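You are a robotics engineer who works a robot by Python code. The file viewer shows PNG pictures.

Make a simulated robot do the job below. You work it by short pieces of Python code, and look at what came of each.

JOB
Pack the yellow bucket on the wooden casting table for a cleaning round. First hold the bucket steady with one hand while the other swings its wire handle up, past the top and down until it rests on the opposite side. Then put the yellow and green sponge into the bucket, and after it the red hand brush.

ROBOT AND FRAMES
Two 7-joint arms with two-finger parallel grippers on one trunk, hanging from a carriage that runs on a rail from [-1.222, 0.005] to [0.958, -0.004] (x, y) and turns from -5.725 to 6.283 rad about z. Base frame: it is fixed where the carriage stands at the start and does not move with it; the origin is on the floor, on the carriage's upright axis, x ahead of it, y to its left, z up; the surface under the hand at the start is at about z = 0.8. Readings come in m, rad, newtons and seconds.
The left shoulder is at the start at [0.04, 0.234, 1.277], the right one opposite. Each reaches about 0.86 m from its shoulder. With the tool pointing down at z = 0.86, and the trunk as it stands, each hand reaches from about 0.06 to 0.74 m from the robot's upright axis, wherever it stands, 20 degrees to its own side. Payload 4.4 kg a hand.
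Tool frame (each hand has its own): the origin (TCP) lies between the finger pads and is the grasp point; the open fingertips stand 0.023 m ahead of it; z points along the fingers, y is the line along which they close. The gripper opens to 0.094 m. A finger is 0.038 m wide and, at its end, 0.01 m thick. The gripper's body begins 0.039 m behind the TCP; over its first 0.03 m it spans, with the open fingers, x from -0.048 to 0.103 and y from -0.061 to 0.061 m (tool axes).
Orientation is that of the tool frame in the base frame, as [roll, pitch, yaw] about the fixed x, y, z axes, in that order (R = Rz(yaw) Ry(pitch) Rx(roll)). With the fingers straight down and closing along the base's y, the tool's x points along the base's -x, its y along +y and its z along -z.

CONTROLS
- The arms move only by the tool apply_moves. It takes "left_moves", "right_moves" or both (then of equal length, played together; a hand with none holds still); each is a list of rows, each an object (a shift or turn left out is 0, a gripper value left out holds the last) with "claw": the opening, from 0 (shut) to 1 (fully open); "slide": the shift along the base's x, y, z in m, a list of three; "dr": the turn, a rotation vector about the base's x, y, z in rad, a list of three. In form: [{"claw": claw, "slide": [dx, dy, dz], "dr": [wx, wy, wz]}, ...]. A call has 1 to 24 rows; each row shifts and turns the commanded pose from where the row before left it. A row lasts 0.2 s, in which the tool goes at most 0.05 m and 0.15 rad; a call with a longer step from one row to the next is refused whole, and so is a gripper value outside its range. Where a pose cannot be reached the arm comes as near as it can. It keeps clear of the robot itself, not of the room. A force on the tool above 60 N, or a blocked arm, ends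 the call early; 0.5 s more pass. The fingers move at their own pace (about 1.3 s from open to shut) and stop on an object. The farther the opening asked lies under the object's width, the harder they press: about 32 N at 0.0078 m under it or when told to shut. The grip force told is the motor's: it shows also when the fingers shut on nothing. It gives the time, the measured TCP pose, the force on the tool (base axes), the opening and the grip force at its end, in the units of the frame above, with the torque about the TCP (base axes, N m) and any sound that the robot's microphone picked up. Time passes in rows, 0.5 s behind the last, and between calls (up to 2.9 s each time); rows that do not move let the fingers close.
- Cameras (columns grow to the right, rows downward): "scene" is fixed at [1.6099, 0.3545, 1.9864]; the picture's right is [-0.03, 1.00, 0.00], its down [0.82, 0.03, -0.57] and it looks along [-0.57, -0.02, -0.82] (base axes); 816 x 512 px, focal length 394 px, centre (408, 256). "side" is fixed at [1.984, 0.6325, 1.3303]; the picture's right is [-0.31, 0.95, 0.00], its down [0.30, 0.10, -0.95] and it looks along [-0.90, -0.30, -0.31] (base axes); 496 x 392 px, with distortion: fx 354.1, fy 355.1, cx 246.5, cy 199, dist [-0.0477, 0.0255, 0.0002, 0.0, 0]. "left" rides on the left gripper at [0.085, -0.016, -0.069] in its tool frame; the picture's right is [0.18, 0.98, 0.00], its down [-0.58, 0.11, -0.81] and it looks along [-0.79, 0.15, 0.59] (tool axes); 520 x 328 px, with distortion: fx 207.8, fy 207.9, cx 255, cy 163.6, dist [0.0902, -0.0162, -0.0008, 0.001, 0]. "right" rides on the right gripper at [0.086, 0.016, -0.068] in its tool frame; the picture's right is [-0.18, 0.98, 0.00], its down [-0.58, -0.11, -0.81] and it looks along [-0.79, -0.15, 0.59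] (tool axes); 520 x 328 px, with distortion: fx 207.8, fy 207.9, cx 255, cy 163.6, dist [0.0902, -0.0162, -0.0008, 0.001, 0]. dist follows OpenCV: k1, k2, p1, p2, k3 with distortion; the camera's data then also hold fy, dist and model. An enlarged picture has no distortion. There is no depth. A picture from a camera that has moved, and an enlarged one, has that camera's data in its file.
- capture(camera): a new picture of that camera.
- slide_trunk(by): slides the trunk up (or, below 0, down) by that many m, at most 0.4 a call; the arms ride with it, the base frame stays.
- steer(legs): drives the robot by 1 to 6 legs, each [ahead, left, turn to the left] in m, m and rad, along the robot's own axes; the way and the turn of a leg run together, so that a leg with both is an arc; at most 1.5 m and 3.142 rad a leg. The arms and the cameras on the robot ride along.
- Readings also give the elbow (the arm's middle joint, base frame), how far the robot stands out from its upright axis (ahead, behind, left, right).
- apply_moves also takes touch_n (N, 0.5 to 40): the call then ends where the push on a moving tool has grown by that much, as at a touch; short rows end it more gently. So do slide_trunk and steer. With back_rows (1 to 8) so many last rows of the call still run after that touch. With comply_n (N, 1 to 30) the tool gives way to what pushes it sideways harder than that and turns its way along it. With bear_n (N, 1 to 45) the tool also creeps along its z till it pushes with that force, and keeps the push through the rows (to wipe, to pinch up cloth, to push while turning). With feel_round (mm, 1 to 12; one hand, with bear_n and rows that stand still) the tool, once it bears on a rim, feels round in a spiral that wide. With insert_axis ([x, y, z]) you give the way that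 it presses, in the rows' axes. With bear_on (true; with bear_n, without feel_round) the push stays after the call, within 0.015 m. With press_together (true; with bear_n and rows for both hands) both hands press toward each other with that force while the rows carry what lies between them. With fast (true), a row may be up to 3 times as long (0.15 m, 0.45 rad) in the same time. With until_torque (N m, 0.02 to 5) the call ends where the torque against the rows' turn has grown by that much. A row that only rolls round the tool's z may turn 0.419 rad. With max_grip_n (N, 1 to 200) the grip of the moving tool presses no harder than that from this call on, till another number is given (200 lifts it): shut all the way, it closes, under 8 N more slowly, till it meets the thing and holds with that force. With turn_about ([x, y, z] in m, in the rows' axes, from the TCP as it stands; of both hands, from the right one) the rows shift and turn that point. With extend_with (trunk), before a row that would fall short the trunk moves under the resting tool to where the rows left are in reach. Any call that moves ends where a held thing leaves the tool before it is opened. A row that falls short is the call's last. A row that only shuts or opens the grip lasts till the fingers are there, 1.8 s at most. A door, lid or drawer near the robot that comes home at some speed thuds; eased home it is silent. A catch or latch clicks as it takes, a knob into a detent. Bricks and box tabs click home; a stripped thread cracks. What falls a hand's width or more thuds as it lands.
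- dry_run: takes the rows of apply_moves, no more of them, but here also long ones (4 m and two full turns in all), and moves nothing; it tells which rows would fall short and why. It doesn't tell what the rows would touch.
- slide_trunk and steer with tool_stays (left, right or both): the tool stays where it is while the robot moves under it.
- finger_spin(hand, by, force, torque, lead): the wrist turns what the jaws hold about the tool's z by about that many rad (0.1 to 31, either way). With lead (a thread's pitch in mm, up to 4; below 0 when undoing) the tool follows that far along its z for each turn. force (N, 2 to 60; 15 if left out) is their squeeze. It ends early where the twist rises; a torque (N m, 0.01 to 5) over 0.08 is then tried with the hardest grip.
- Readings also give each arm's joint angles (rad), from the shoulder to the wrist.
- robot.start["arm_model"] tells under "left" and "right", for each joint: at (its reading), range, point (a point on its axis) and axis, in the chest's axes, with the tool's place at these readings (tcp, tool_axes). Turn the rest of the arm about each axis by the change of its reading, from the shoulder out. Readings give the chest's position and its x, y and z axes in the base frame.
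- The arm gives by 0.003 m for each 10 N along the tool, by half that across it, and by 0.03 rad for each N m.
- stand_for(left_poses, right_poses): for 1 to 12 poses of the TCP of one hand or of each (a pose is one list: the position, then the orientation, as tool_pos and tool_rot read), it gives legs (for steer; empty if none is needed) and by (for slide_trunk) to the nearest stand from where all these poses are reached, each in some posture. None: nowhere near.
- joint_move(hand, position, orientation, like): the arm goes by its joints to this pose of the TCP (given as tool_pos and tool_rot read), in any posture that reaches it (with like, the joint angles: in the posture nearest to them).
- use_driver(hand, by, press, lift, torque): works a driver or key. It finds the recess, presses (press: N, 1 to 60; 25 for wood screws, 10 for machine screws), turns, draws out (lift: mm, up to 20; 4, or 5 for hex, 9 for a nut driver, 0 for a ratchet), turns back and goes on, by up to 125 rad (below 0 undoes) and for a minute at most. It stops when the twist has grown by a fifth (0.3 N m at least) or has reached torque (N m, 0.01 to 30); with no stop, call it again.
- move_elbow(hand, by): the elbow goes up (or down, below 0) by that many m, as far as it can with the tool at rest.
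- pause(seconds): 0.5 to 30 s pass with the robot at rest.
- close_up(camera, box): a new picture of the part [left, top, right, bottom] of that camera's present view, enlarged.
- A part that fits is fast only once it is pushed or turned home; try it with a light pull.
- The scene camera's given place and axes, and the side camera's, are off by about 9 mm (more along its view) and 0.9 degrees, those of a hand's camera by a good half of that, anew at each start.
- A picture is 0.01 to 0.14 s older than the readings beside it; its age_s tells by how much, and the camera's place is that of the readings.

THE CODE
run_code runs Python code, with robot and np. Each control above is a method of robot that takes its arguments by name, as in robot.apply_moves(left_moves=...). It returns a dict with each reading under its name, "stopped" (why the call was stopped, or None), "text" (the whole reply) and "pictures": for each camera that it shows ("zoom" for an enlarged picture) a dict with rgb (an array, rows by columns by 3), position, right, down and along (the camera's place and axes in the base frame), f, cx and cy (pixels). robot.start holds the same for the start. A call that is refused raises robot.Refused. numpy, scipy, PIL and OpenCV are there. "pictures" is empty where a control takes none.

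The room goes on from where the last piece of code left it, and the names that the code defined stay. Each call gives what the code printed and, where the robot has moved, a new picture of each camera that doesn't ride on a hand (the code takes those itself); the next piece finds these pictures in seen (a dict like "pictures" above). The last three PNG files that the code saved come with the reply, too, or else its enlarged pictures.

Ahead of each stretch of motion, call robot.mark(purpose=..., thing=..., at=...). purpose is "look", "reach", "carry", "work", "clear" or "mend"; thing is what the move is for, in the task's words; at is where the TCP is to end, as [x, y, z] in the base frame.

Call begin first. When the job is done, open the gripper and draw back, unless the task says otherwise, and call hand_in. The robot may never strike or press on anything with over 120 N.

Request:
begin()

```text
The code runs in /workdir/runs/start0.
time_s: 0.0
left_tool_pos: [0.4908, 0.3816, 1.3993]
left_tool_rot: [3.141, 0.003, -3.141]
left_wrist_force: [0.5, -0.1, 0.3]
left_wrist_torque: [-0.02, -0.02, 0.0]
left_width: 0.094
left_grip_force: 0.1
left_joint angles: [-0.433, 2.372, 0.618, 1.517, 2.278, -1.628, 0.387]
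left_elbow: [0.181, 0.4842, 1.5211]
right_tool_pos: [0.5165, -0.0284, 1.376]
right_tool_rot: [3.14, 0.001, 3.141]
right_wrist_force: [0.3, 0.3, 0.5]
right_wrist_torque: [0.03, 0.03, -0.02]
right_width: 0.0937
right_grip_force: 0.0
right_joint angles: [1.915, 0.253, -1.321, 1.377, -1.288, 1.95, -1.92]
right_elbow: [0.3846, -0.3005, 1.4095]
trunk travel left (down, up): [-0.414, 0.356]
robot x, y, heading: [0.0027, -0.0008, 0.0]
stands out: [0.566, 0.094, 0.564, 0.375]
chest position: [-0.0, -0.0002, 1.2771]
chest axes: [[1.0, 0.0, 0.0], [0.0, 1.0, 0.0], [0.0, 0.0, 1.0]]
at 0 s; pictures: scene, side
```

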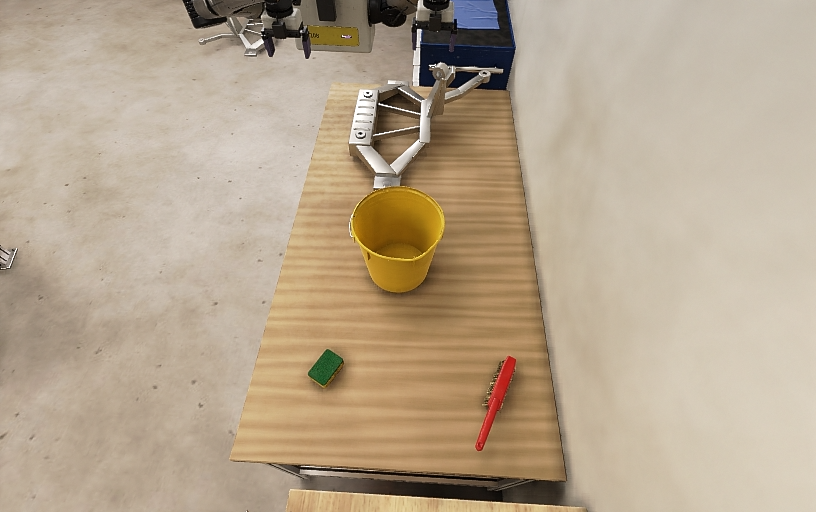

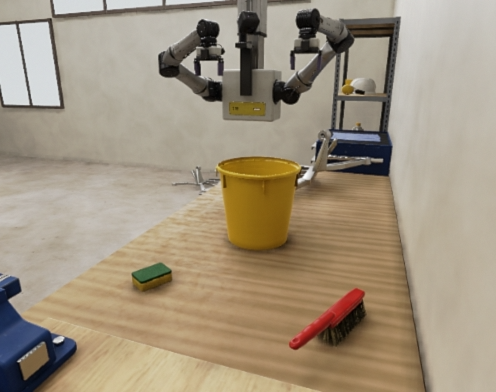

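```python
from PIL import Image
import cv2
print(robot.start.keys())
print(robot.start['arm_model'])
for k,v in robot.start['pictures'].items():
    print(k,{a:b for a,b in v.items() if a!='rgb'})
def sv(p,name,s=1):
    im=Image.fromarray(np.asarray(p['rgb']).astype(np.uint8))
    if s!=1: im=im.resize((int(im.width*s),int(im.height*s)),Image.LANCZOS)
    im.save(name)
r=robot.close_up(camera='scene',box=[330,170,470,305]); z1=r['pictures']['zoom']; print(r['text']); print({a:b for a,b in z1.items() if a!='rgb'}, z1['rgb'].shape)
r=robot.close_up(camera='side',box=[195,140,325,260]); z2=r['pictures']['zoom']
sv(z1,'a.png'); sv(z2,'b.png')
L0=robot.capture(camera='left')['pictures']['left']; R0=robot.capture(camera='right')['pictures']['right']
Image.fromarray(np.vstack([L0['rgb'],R0['rgb']])).resize((1040,1312),Image.LANCZOS).save('c.png')
```

```text
dict_keys(['stopped', 'text', 'time_s', 'left_tool_pos', 'left_tool_rot', 'left_wrist_force', 'left_wrist_torque', 'left_width', 'left_grip_force', 'left_joint angles', 'left_elbow', 'right_tool_pos', 'right_tool_rot', 'right_wrist_force', 'right_wrist_torque', 'right_width', 'right_grip_force', 'right_joint angles', 'right_elbow', 'trunk travel left (down, up)', 'robot x, y, heading', 'stands out', 'chest position', 'chest axes', 'pictures', 'arm_model'])
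{'left': {'at': [-0.43284, 2.3712, 0.61732, 1.51687, 2.278, -1.62892, 0.38764], 'range': [[-1.15192, 2.96706], [-0.40143, 2.56563], [-2.56563, 2.56563], [0.03491, 2.51327], [-2.86234, 2.86234], [-2.00713, 2.00713], [-3.00197, 3.00197]], 'point': [[0.04, 0.1614, 0.0], [0.04, 0.2344, 0.0], [0.0738, 0.3126, 0.0732], [0.1812, 0.4822, 0.2447], [0.2853, 0.4653, 0.2712], [0.4899, 0.3818, 0.2842], [0.4899, 0.3819, 0.2292]], 'axis': [[0.0, -1.0, 0.0], [0.9078, 0.0, -0.4195], [-0.301, -0.6964, -0.6515], [0.2872, 0.5852, -0.7583], [-0.9243, 0.3772, -0.059], [-0.3778, -0.9259, -0.0008], [-0.0011, -0.0004, 1.0]], 'slides': [False, False, False, False, False, False, False], 'tcp': [0.4901, 0.3819, 0.1222], 'tool_axes': [[-1.0, -0.0003, -0.0011], [-0.0003, 1.0, 0.0004], [0.0011, 0.0004, -1.0]]}, 'right': {'at': [1.91463, 0.25307, -1.32174, 1.37672, -1.2877, 1.94953, -1.92004], 'range': [[-1.15192, 2.96706], [-0.40143, 2.56563], [-2.56563, 2.56563], [0.03491, 2.51327], [-2.86234, 2.86234], [-2.00713, 2.00713], [-3.00197, 3.00197]], 'point': [[0.04, -0.1614, 0.0], [0.04, -0.2343, 0.0], [0.1424, -0.2625, 0.0367], [0.3859, -0.2988, 0.132], [0.4462, -0.2213, 0.1788], [0.5167, -0.0282, 0.2609], [0.5167, -0.0281, 0.2059]], 'axis': [[0.0, -1.0, 0.0], [0.337, 0.0, -0.9415], [0.9115, -0.2505, 0.3263], [-0.3847, -0.2386, 0.8916], [0.3185, 0.8724, 0.3709], [-0.9393, 0.343, -0.0002], [0.0006, 0.001, -1.0]], 'slides': [False, False, False, False, False, False, False], 'tcp': [0.5168, -0.028, 0.0989], 'tool_axes': [[-1.0, 0.0009, -0.0006], [0.0009, 1.0, 0.001], [0.0006, 0.001, -1.0]]}}
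scene {'position': array([1.6099, 0.3545, 1.9864]), 'right': array([-0.0323,  0.9995,  0.    ]), 'down': array([ 0.8228,  0.0266, -0.5677]), 'along': array([-0.5674, -0.0183, -0.8232]), 'f': 394.5, 'cx': 408.0, 'cy': 256.0, 'age_s': 0.129}
right {'position': array([ 0.432 , -0.0126,  1.4439]), 'right': array([0.1851, 0.9827, 0.0015]), 'down': array([ 0.5808, -0.1106,  0.8065]), 'along': array([ 0.7928, -0.1484, -0.5913]), 'f': 207.8, 'cx': 255.0, 'cy': 163.6, 'fy': 207.9, 'dist': array([ 0.0902, -0.0162, -0.0008,  0.001 ,  0.    ]), 'model': 'radial', 'age_s': 0.106}
left {'position': array([0.4043, 0.3658, 1.4664]), 'right': array([-1.847e-01,  9.828e-01,  4.000e-04]), 'down': array([0.5798, 0.1087, 0.8075]), 'along': array([ 0.7936,  0.1493, -0.5899]), 'f': 207.8, 'cx': 255.0, 'cy': 163.6, 'fy': 207.9, 'dist': array([ 0.0902, -0.0162, -0.0008,  0.001 ,  0.    ]), 'model': 'radial', 'age_s': 0.1}
side {'position': array([1.984 , 0.6325, 1.3303]), 'right': array([-0.3139,  0.9494,  0.    ]), 'down': array([ 0.2963,  0.098 , -0.9501]), 'along': array([-0.902 , -0.2983, -0.3121]), 'f': 354.1, 'cx': 246.5, 'cy': 199.0, 'fy': 355.1, 'dist': array([-0.0477,  0.0255,  0.0002,  0.    ,  0.    ]), 'model': 'radial', 'age_s': 0.122}
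3.79 times; it has an f, cx and cy of its own
{'position': array([1.6099, 0.3545, 1.9864]), 'right': array([-0.0323,  0.9995,  0.    ]), 'down': array([ 0.8228,  0.0266, -0.5677]), 'along': array([-0.5674, -0.0183, -0.8232]), 'f': 1496.3, 'cx': 438.3, 'cy': 326.2, 'age_s': 0.129} (512, 816, 3)
at 0 s; pictures: a.png, b.png, c.png
```

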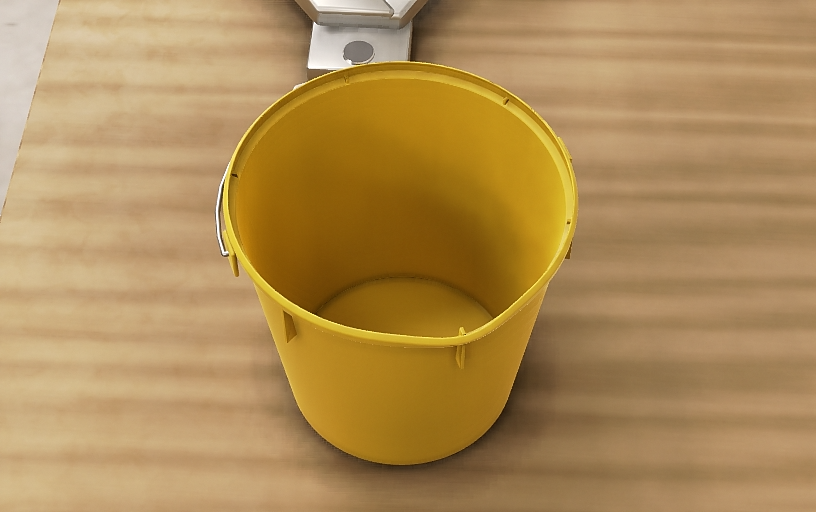

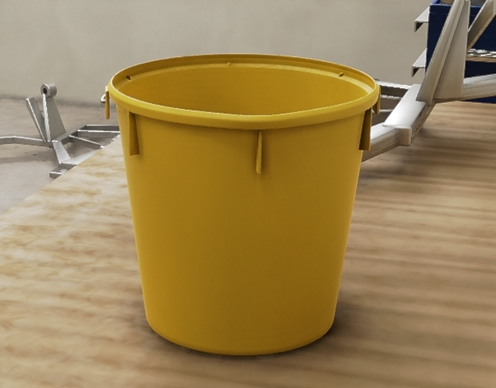

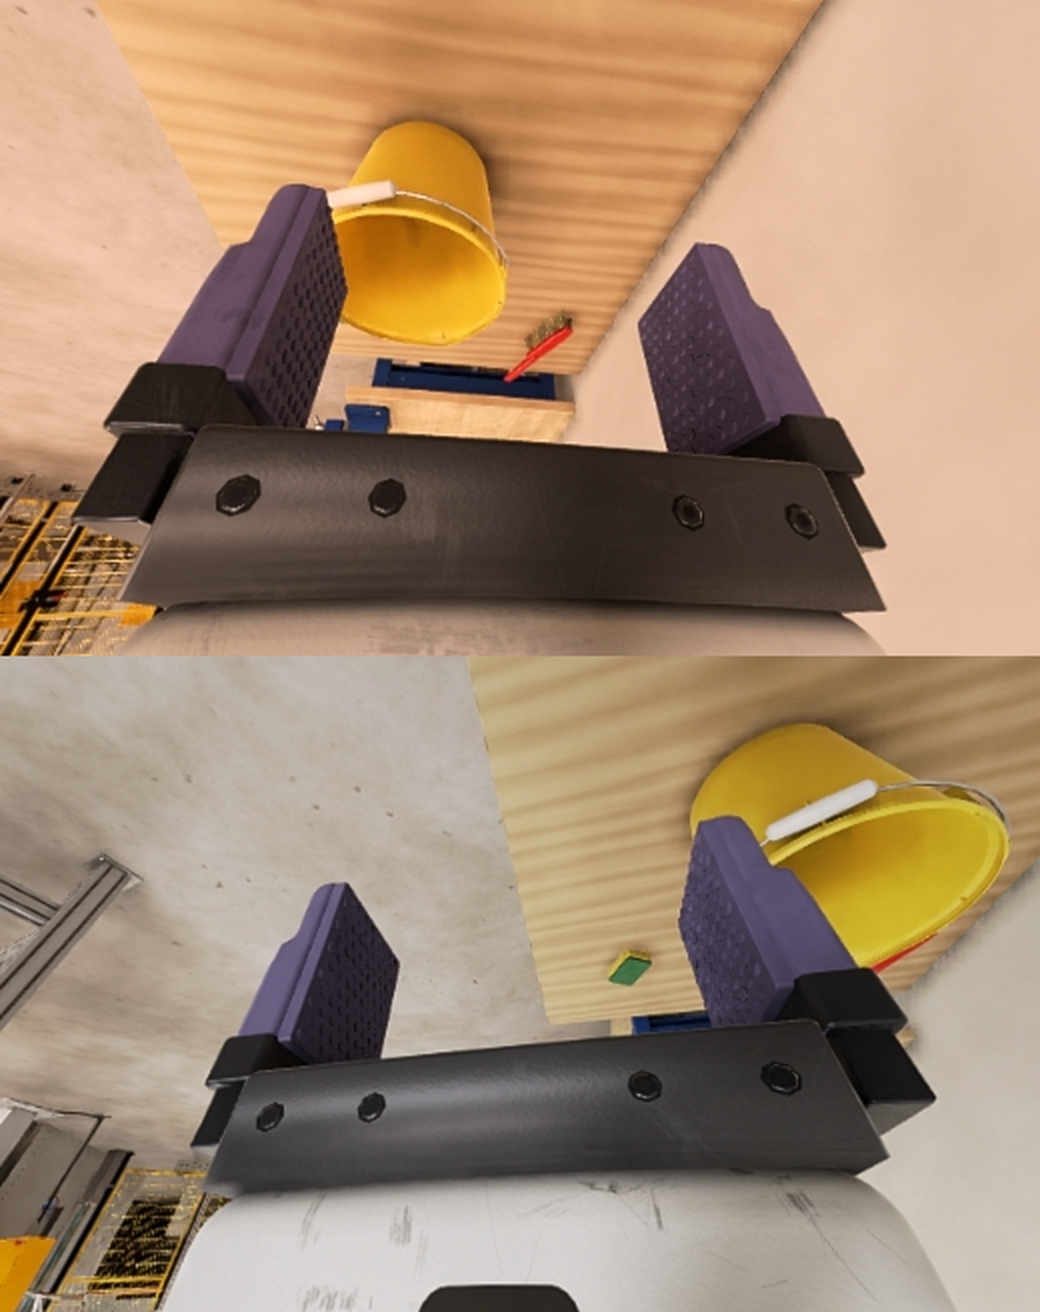

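```python
zl=robot.close_up(camera='left',box=[150,50,280,180])['pictures']['zoom']
zr=robot.close_up(camera='right',box=[335,20,519,170])['pictures']['zoom']
sv(zl,'a.png',2); sv(zr,'b.png',2)
for z in (zl,zr,z2): print({a:b for a,b in z.items() if a!='rgb'}, z['rgb'].shape)
```

```text
{'position': array([0.4043, 0.3658, 1.4664]), 'right': array([-1.847e-01,  9.828e-01,  4.000e-04]), 'down': array([0.5798, 0.1087, 0.8075]), 'along': array([ 0.7936,  0.1493, -0.5899]), 'f': 535.6, 'cx': 360.5, 'cy': 285.1, 'age_s': 0.1} (327, 520, 3)
{'position': array([ 0.432 , -0.0126,  1.4439]), 'right': array([0.1851, 0.9827, 0.0015]), 'down': array([ 0.5808, -0.1106,  0.8065]), 'along': array([ 0.7928, -0.1484, -0.5913]), 'f': 475.0, 'cx': -57.9, 'cy': 312.9, 'age_s': 0.106} (327, 520, 3)
{'position': array([1.984 , 0.6325, 1.3303]), 'right': array([-0.3139,  0.9494,  0.    ]), 'down': array([ 0.2963,  0.098 , -0.9501]), 'along': array([-0.902 , -0.2983, -0.3121]), 'f': 1143.3, 'cx': 204.0, 'cy': 190.6, 'age_s': 0.122} (388, 496, 3)
at 0 s; pictures: a.png, b.png
```

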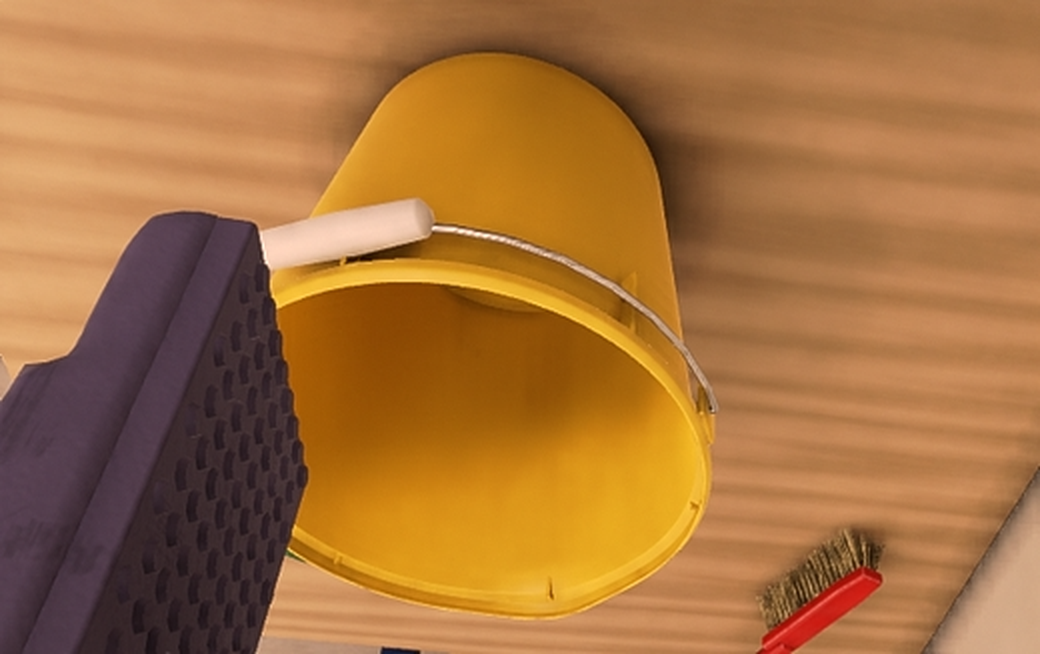

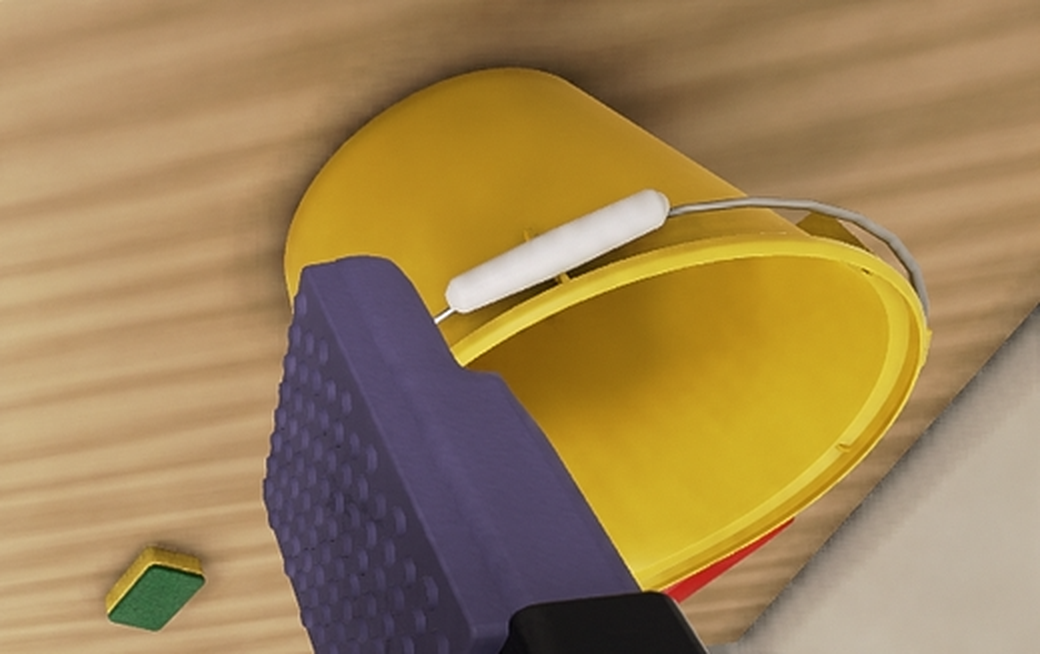

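```python
from scipy.optimize import least_squares
from scipy.spatial.transform import Rotation as Rot
def ray(p,u,v):
    fy=p.get('fy',p['f'])
    if 'dist' in p:
        K=np.array([[p['f'],0,p['cx']],[0,fy,p['cy']],[0,0,1.]])
        x,y=cv2.undistortPoints(np.array([[[u,v]]],float),K,np.array(p['dist'],float))[0,0]
    else: x,y=(u-p['cx'])/p['f'],(v-p['cy'])/fy
    d=np.array(p['along'])+x*np.array(p['right'])+y*np.array(p['down'])
    return np.array(p['position'],float),d/np.linalg.norm(d)
def proj(p,X):
    X=np.atleast_2d(X)-p['position']
    z=X@p['along'];x=X@p['right']/z;y=X@p['down']/z
    if 'dist' in p:
        k1,k2,p1,p2,k3=p['dist'];r2=x*x+y*y;s=1+k1*r2+k2*r2**2+k3*r2**3
        x,y=x*s+2*p1*x*y+p2*(r2+2*x*x),y*s+p1*(r2+2*y*y)+2*p2*x*y
    return np.c_[p['cx']+p['f']*x,p['cy']+p.get('fy',p['f'])*y]
def onz(p,u,v,z):
    o,d=ray(p,u,v);return o+d*(z-o[2])/d[2]
def tri(*obs):
    A=np.zeros((3,3));b=np.zeros(3);rs=[ray(*o) for o in obs]
    for o,d in rs:
        M=np.eye(3)-np.outer(d,d);A+=M;b+=M@o
    X=np.linalg.solve(A,b)
    return X.round(4),[round(float(np.linalg.norm(np.cross(X-o,d))),4) for o,d in rs]
np.set_printoptions(precision=4,suppress=True)
print('grip end +y',tri((zl,433/2,222/2),(zr,668/2,209/2)))
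print('pivot +y',tri((zl,714/2,412/2),(zr,927/2,325/2)))
print('notch',tri((zl,695/2,506/2),(zr,843/2,447/2),(z1,569,222)))
print('notch spout',tri((zl,551/2,594/2),(z1,462,332)))
print('notch3',tri((z1,506,101),(z2,342,74),(zr,866/2,271/2)))
print('pivot -y',tri((z1,226,254),(z2,104,100)))
print('rib bottom spout',tri((z1,461,368),(z2,259,174)))
rim={'z1':(z1,[(400,62),(340,70),(290,93),(250,128),(229,165),(223,200),(231,240),(578,210),(570,165),(545,123),(500,87),(450,67)]),
'zl':(zl,[(u/2,v/2) for u,v in [(300,278),(400,259),(500,269),(600,312),(670,375),(705,440),(708,490),(690,535),(400,601),(330,577)]]),
'zr':(zr,[(u/2,v/2) for u,v in [(470,335),(550,291),(650,253),(750,236),(830,240),(890,270),(922,320),(915,385),(870,455),(800,515),(720,567)]]),
'z2':(z2,[(111,80),(130,67),(180,56),(230,54),(290,57),(340,65),(378,84)])}
def fitc(P):
    A=np.c_[2*P[:,0],2*P[:,1],np.ones(len(P))];s=np.linalg.lstsq(A,(P[:,:2]**2).sum(1),rcond=None)[0]
    r=np.sqrt(s[2]+s[0]**2+s[1]**2);return s[:2],round(r,4),np.std(np.linalg.norm(P[:,:2]-s[:2],axis=1)).round(4)
for z in (1.02,1.04,1.05,1.06,1.08):
    print(z,[ (k,fitc(np.array([onz(p,u,v,z) for u,v in pts]))) for k,(p,pts) in rim.items()])
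```

```text
grip end +y (array([0.7283, 0.2911, 1.0418]), [0.0017, 0.0017])
pivot +y (array([0.8149, 0.4396, 1.0507]), [0.0036, 0.0036])
notch (array([0.8773, 0.4344, 1.0676]), [0.0059, 0.0056, 0.0027])
notch spout (array([0.9831, 0.3574, 1.0703]), [0.0055, 0.0055])
notch3 (array([0.7546, 0.3822, 1.0629]), [0.0086, 0.0072, 0.0083])
pivot -y (array([0.8968, 0.1625, 1.0439]), [0.001, 0.001])
rib bottom spout (array([0.9702, 0.3523, 1.0019]), [0.0007, 0.0007])
1.02 [('z1', (array([0.8062, 0.2961]), np.float64(0.1475), np.float64(0.0011))), ('zl', (array([0.9308, 0.2956]), np.float64(0.16), np.float64(0.0017))), ('zr', (array([0.9343, 0.3336]), np.float64(0.1681), np.float64(0.0019))), ('z2', (array([0.6597, 0.2429]), np.float64(0.163), np.float64(0.0034)))]
1.04 [('z1', (array([0.8228, 0.2973]), np.float64(0.1444), np.float64(0.0011))), ('zl', (array([0.9072, 0.2988]), np.float64(0.1528), np.float64(0.0016))), ('zr', (array([0.9106, 0.3173]), np.float64(0.1602), np.float64(0.0018))), ('z2', (array([0.7451, 0.268 ]), np.float64(0.1525), np.float64(0.0031)))]
1.05 [('z1', (array([0.8311, 0.2979]), np.float64(0.1429), np.float64(0.0011))), ('zl', (array([0.8954, 0.3004]), np.float64(0.1493), np.float64(0.0016))), ('zr', (array([0.8988, 0.3091]), np.float64(0.1562), np.float64(0.0017))), ('z2', (array([0.7877, 0.2806]), np.float64(0.1472), np.float64(0.003)))]
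1.06 [('z1', (array([0.8394, 0.2985]), np.float64(0.1414), np.float64(0.001))), ('zl', (array([0.8836, 0.3019]), np.float64(0.1457), np.float64(0.0015))), ('zr', (array([0.8869, 0.3009]), np.float64(0.1522), np.float64(0.0017))), ('z2', (array([0.8304, 0.2931]), np.float64(0.1419), np.float64(0.0029)))]
1.08 [('z1', (array([0.8561, 0.2997]), np.float64(0.1383), np.float64(0.001))), ('zl', (array([0.86  , 0.3051]), np.float64(0.1385), np.float64(0.0015))), ('zr', (array([0.8632, 0.2846]), np.float64(0.1443), np.float64(0.0016))), ('z2', (array([0.9158, 0.3182]), np.float64(0.1314), np.float64(0.0027)))]
at 0 s; pictures: none, as the robot has not moved
```

```python
def cu(c,box): return robot.close_up(camera=c,box=box)['pictures']['zoom']
s_sp=cu('scene',[285,328,365,408]); s_br=cu('scene',[440,345,550,460])
d_sp=cu('side',[112,245,192,308]); d_br=cu('side',[280,278,376,356])
sv(s_sp,'a.png'); sv(s_br,'b.png')
im=Image.new('RGB',(992,1560)); im.paste(Image.fromarray(d_sp['rgb']).resize((992,2*d_sp['rgb'].shape[0]),Image.LANCZOS),(0,0)); im.paste(Image.fromarray(d_br['rgb']).resize((992,2*d_br['rgb'].shape[0]),Image.LANCZOS),(0,780)); im.save('c.png')
```

```text
at 0 s; pictures: a.png, b.png, c.png
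```

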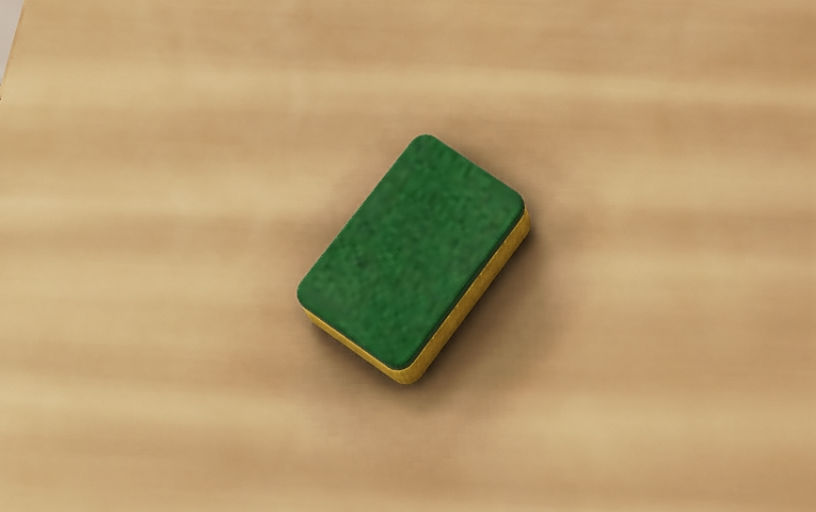

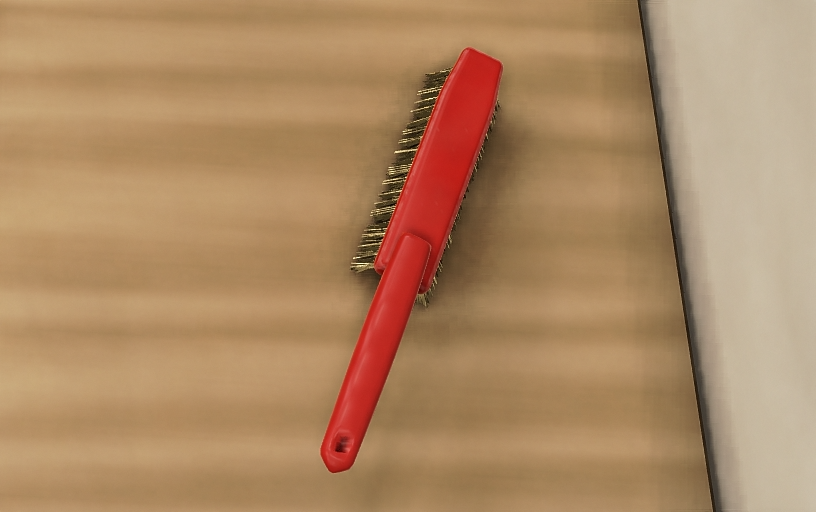

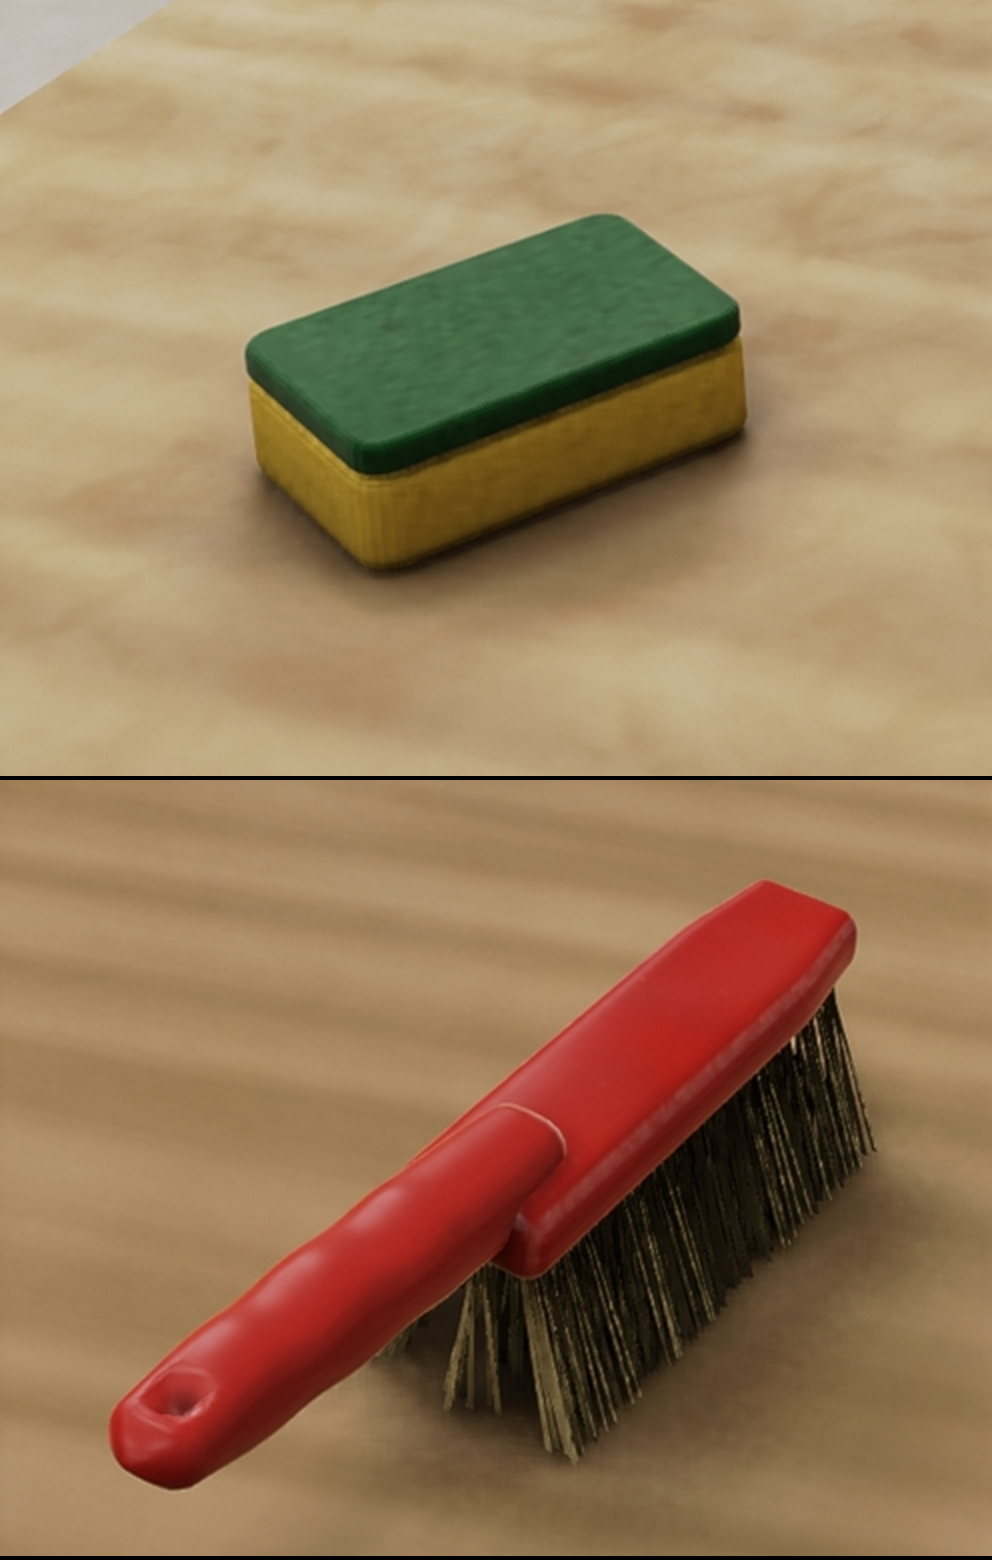

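```python
st=dict(robot.start)
def pose(h,s=None):
    s=s or st
    return np.array(s[h+'_tool_pos'],float),Rot.from_euler('xyz',s[h+'_tool_rot']).as_matrix()
def tips(h,s=None):
    s=s or st
    p,R=pose(h,s);w=s[h+'_width']/2
    return np.array([p+R@np.array([0,sg*(w+0.005),0.023]) for sg in(-1,1)])
def draw(p,P,name,s=1,col=(255,0,0)):
    im=cv2.resize(np.ascontiguousarray(p['rgb']),None,fx=s,fy=s,interpolation=cv2.INTER_CUBIC)
    for u,v in proj(p,P): 
        if abs(u)<5000 and abs(v)<5000: cv2.circle(im,(int(round(u*s)),int(round(v*s))),2,col,-1)
    Image.fromarray(im).save(name)
s_h=cu('scene',[255,0,470,90]); d_h=cu('side',[185,20,335,110])
T=np.vstack([tips('left'),tips('right')])
draw(s_h,T,'a.png',2);draw(d_h,T,'b.png',3)
print(T,proj(s_h,T)*2,proj(d_h,T)*3)
zl2=cu('left',[235,140,315,200]); sv(zl2,'c.png',2)
```

```text
[[ 0.4909  0.3296  1.3763]
 [ 0.4908  0.4336  1.3763]
 [ 0.5165 -0.0802  1.3529]
 [ 0.5166  0.0235  1.3531]] [[1191.0676  429.5149]
 [1465.226   434.0259]
 [ 121.7219  506.5578]
 [ 390.2851  511.0531]] [[1050.786   646.0354]
 [1306.6927  643.2504]
 [ 119.4566  709.9805]
 [ 337.16    708.4617]]
at 0 s; pictures: a.png, b.png, c.png
```

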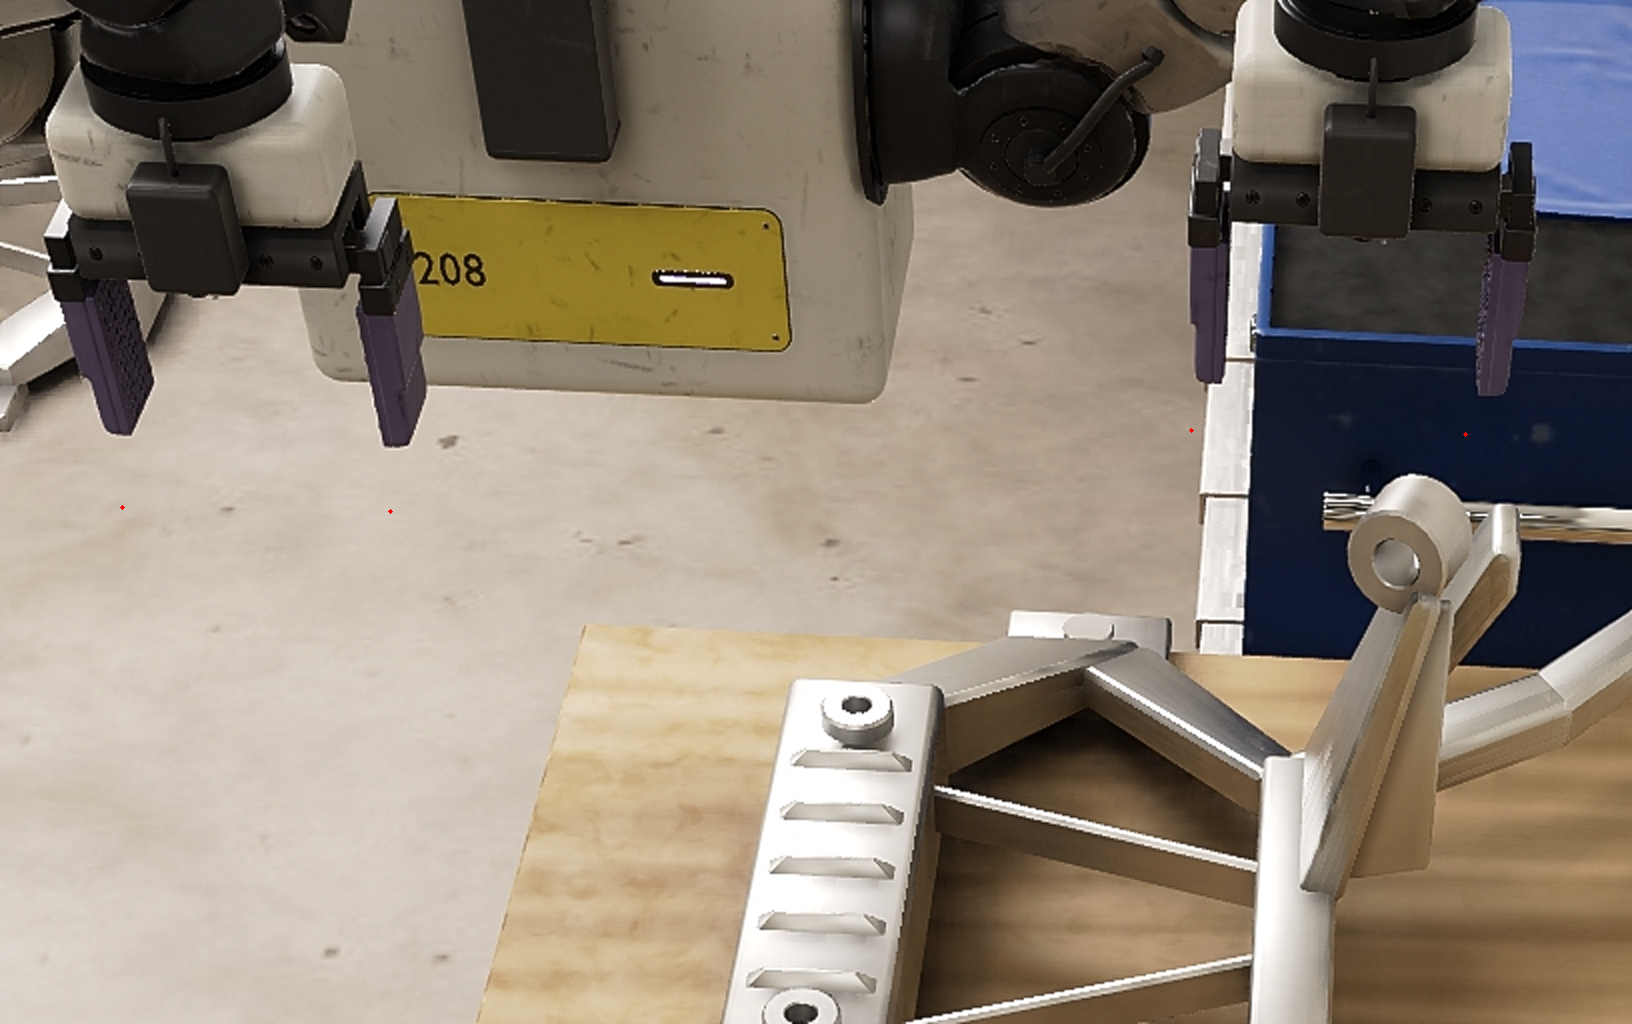

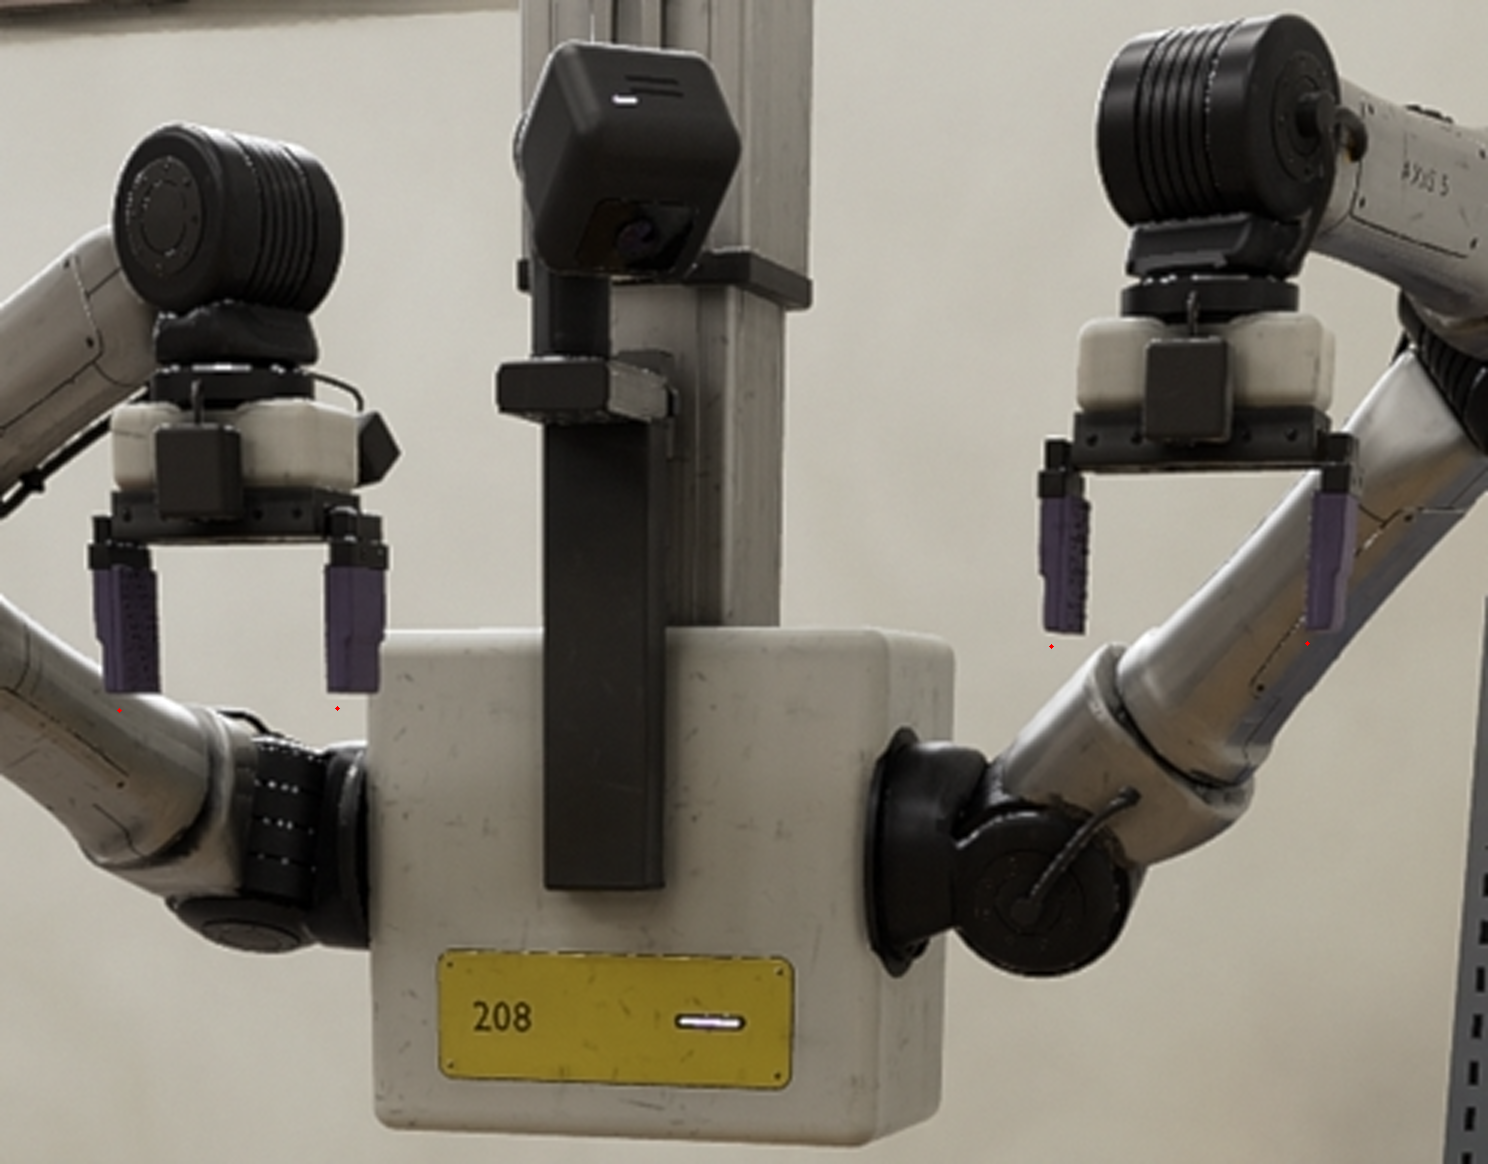

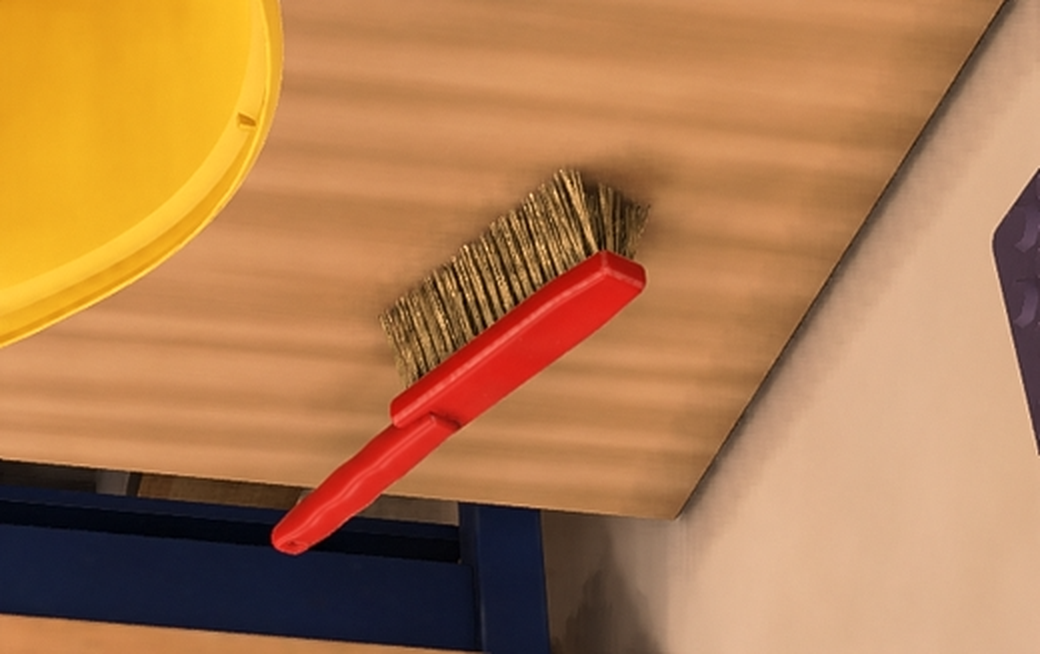

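```python
def tag(p,c,s=None):
    p['cam']=c
    return p
for p in (z1,s_sp,s_br,s_h): tag(p,'scene')
for p in (z2,d_sp,d_br,d_h): tag(p,'side')
for p in (zl,zl2,L0): tag(p,'left')
for p in (zr,R0): tag(p,'right')
S0=tag(robot.start['pictures']['scene'],'scene');D0=tag(robot.start['pictures']['side'],'side')
CN=['scene','side','left','right']
corr={c:np.zeros(6) for c in CN}
def fix(p,cr=None):
    c=(cr or corr)[p['cam']]
    M=np.c_[p['right'],p['down'],p['along']]
    M2=M@Rot.from_rotvec(c[3:]).as_matrix()
    q=dict(p);q['position']=p['position']+M@c[:3];q['right'],q['down'],q['along']=M2.T
    return q
known=[]
for X,uv in zip(T,[(1210,382),(1492,394),(120,434),(396,445)]): known.append((s_h,uv[0]/2,uv[1]/2,X+[0.017,0,0]))
for X,uv in zip(T,[(1065,632),(1325,629),(132,692),(353,692)]): known.append((d_h,uv[0]/3,uv[1]/3,X))
h=lambda p,u,v:(p,u/2,v/2)
feat={
'gripL':[h(zl,433,225),h(zr,668,211)],
'pivL':[h(zl,714,412),h(zr,927,325)],
'n1':[h(zl,695,506),h(zr,843,447),(z1,569,222),h(zl2,247,122)],
'n2':[h(zl,551,594),(z1,462,332)],
'n3':[(z1,506,101),(z2,342,74),h(zr,866,271)],
'n4':[(z1,347,80),(z2,229,64)],
'pivR':[(z1,226,254),(z2,104,100)],
'rib':[(z1,461,368),(z2,259,174)],
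'sp1':[(s_sp,425,137),h(d_sp,606,216),h(zr,152,566)],
'sp2':[(s_sp,521,201),h(d_sp,735,305),h(zr,203,577)],
'sp3':[(s_sp,398,364),h(d_sp,372,441),h(zr,157,629)],
'sp4':[(s_sp,299,295),h(d_sp,250,343),h(zr,109,617)],
'sp3b':[(s_sp,406,384),h(d_sp,382,571)],
'br1':[(s_br,468,49),h(d_br,765,882-780),h(zl2,605,272)],
'br2':[(s_br,500,64),h(d_br,848,914-780),h(zl2,642,286)],
'brh':[(s_br,342,441),h(d_br,178,1395-780),h(zl2,297,546)],
'brj':[(s_br,418,238),h(d_br,535,1113-780),h(zl2,446,423)],
'tcL':[(S0,566,481),h(zl2,676,519)],
'tcR':[(S0,229.5,460),h(R0,549,1023-656)],
}
def bundle(extra=None):
    global corr,PT
    names=list(feat)
    x0=np.r_[np.concatenate([corr[c] for c in CN]),np.concatenate([tri(*[(fix(p),u,v) for p,u,v in feat[n]])[0] for n in names])]
    def res(x):
        cr={c:x[6*i:6*i+6] for i,c in enumerate(CN)};P=dict(zip(names,x[24:].reshape(-1,3)));r=[]
        for c in CN:
            k=1 if c in('scene','side') else .55
            r+=list(cr[c][:3]/(k*np.array([.006,.006,.01])))+list(cr[c][3:]/(k*.011))
        def e(p,u,v,X,sg):
            o,d=ray(fix(p,cr),u,v);return list(np.cross(X-o,d)/sg)
        for p,u,v,X in known: r+=e(p,u,v,X,.0015)
        for n in names:
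            for p,u,v in feat[n]: r+=e(p,u,v,P[n],.0015)
        for n in('sp3b','tcL','tcR'): r.append((P[n][2]-.8)/.005)
        return np.array(r)
    s=least_squares(res,x0,loss='soft_l1',f_scale=2)
    corr={c:s.x[6*i:6*i+6] for i,c in enumerate(CN)};PT=dict(zip(names,s.x[24:].reshape(-1,3)))
    print(s.cost,corr)
    for n in names: print(n,PT[n],tri(*[(fix(p),u,v) for p,u,v in feat[n]])[1])
bundle()
for z in (1.06,1.065,1.07,1.075):
    print(z,[ (k,fitc(np.array([onz(fix(p),u,v,z) for u,v in pts]))[:2]) for k,(p,pts) in rim.items()])
print('gripR',onz(fix(zr),451/2,308/2,PT['gripL'][2]))
```

```text
9.840955543750962 {'scene': array([ 0.0029,  0.0032,  0.0014, -0.0165,  0.0026, -0.0243]), 'side': array([ 0.0017, -0.0001,  0.0015, -0.0038, -0.0036, -0.0047]), 'left': array([-0.0003, -0.0014, -0.0003,  0.0039, -0.0043,  0.002 ]), 'right': array([-0.0005,  0.0009, -0.0039,  0.0029, -0.0064,  0.0058])}
gripL [0.7262 0.289  1.044 ] [0.0002, 0.0002]
pivL [0.8127 0.4363 1.0519] [0.0009, 0.0009]
n1 [0.89   0.4382 1.0559] [0.0003, 0.0006, 0.0005, 0.0001]
n2 [0.9981 0.3587 1.0551] [0.0002, 0.0002]
n3 [0.768  0.3851 1.0558] [0.0006, 0.0009, 0.0013]
n4 [0.7511 0.2514 1.0541] [0.0004, 0.0004]
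pivR [0.9318 0.1731 1.0474] [0.0001, 0.0001]
rib [0.9999 0.359  1.0075] [0.0002, 0.0002]
sp1 [1.1994 0.1112 0.8335] [0.0008, 0.0005, 0.0004]
sp2 [1.2272 0.1617 0.834 ] [0.0003, 0.0004, 0.0006]
sp3 [1.3055 0.1185 0.8363] [0.0007, 0.0006, 0.0004]
sp4 [1.2767 0.0676 0.8341] [0.0002, 0.0003, 0.0003]
sp3b [1.3044 0.1163 0.8021] [0.0007, 0.0007]
br1 [1.1986 0.6498 0.8595] [0.0003, 0.0002, 0.0003]
br2 [1.207  0.6698 0.8592] [0.0006, 0.0004, 0.0004]
brh [1.4431 0.5516 0.8759] [0.0007, 0.0009, 0.0005]
brj [1.3237 0.6056 0.8681] [0.0005, 0.0006, 0.0009]
tcL [1.5074 0.7879 0.7991] [0.0009, 0.0009]
tcR [ 1.5058 -0.1044  0.8029] [0.0001, 0.0001]
1.06 [('z1', (array([0.8719, 0.3045]), np.float64(0.139))), ('zl', (array([0.8776, 0.2993]), np.float64(0.1444))), ('zr', (array([0.8886, 0.2997]), np.float64(0.1529))), ('z2', (array([0.8534, 0.2973]), np.float64(0.1395)))]
1.065 [('z1', (array([0.876 , 0.3048]), np.float64(0.1382))), ('zl', (array([0.8718, 0.3001]), np.float64(0.1426))), ('zr', (array([0.8826, 0.2957]), np.float64(0.1509))), ('z2', (array([0.8743, 0.3035]), np.float64(0.1369)))]
1.07 [('z1', (array([0.88  , 0.3051]), np.float64(0.1375))), ('zl', (array([0.8659, 0.3009]), np.float64(0.1408))), ('zr', (array([0.8767, 0.2917]), np.float64(0.149))), ('z2', (array([0.8952, 0.3097]), np.float64(0.1343)))]
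1.075 [('z1', (array([0.884 , 0.3053]), np.float64(0.1367))), ('zl', (array([0.8601, 0.3017]), np.float64(0.139))), ('zr', (array([0.8708, 0.2876]), np.float64(0.147))), ('z2', (array([0.9161, 0.316 ]), np.float64(0.1317)))]
gripR [0.7618 0.2073 1.044 ]
at 0 s; pictures: none, as the robot has not moved
```

```python
def cu(c,box): return tag(robot.close_up(camera=c,box=box)['pictures']['zoom'],c)
zl3=cu('left',[160,80,260,140]); zr3=cu('right',[372,50,458,104]); zr4=cu('right',[433,52,519,106])
sv(zl3,'a.png',3);sv(zr3,'b.png',3);sv(zr4,'c.png',3)
```

```text
at 0 s; pictures: a.png, b.png, c.png
```

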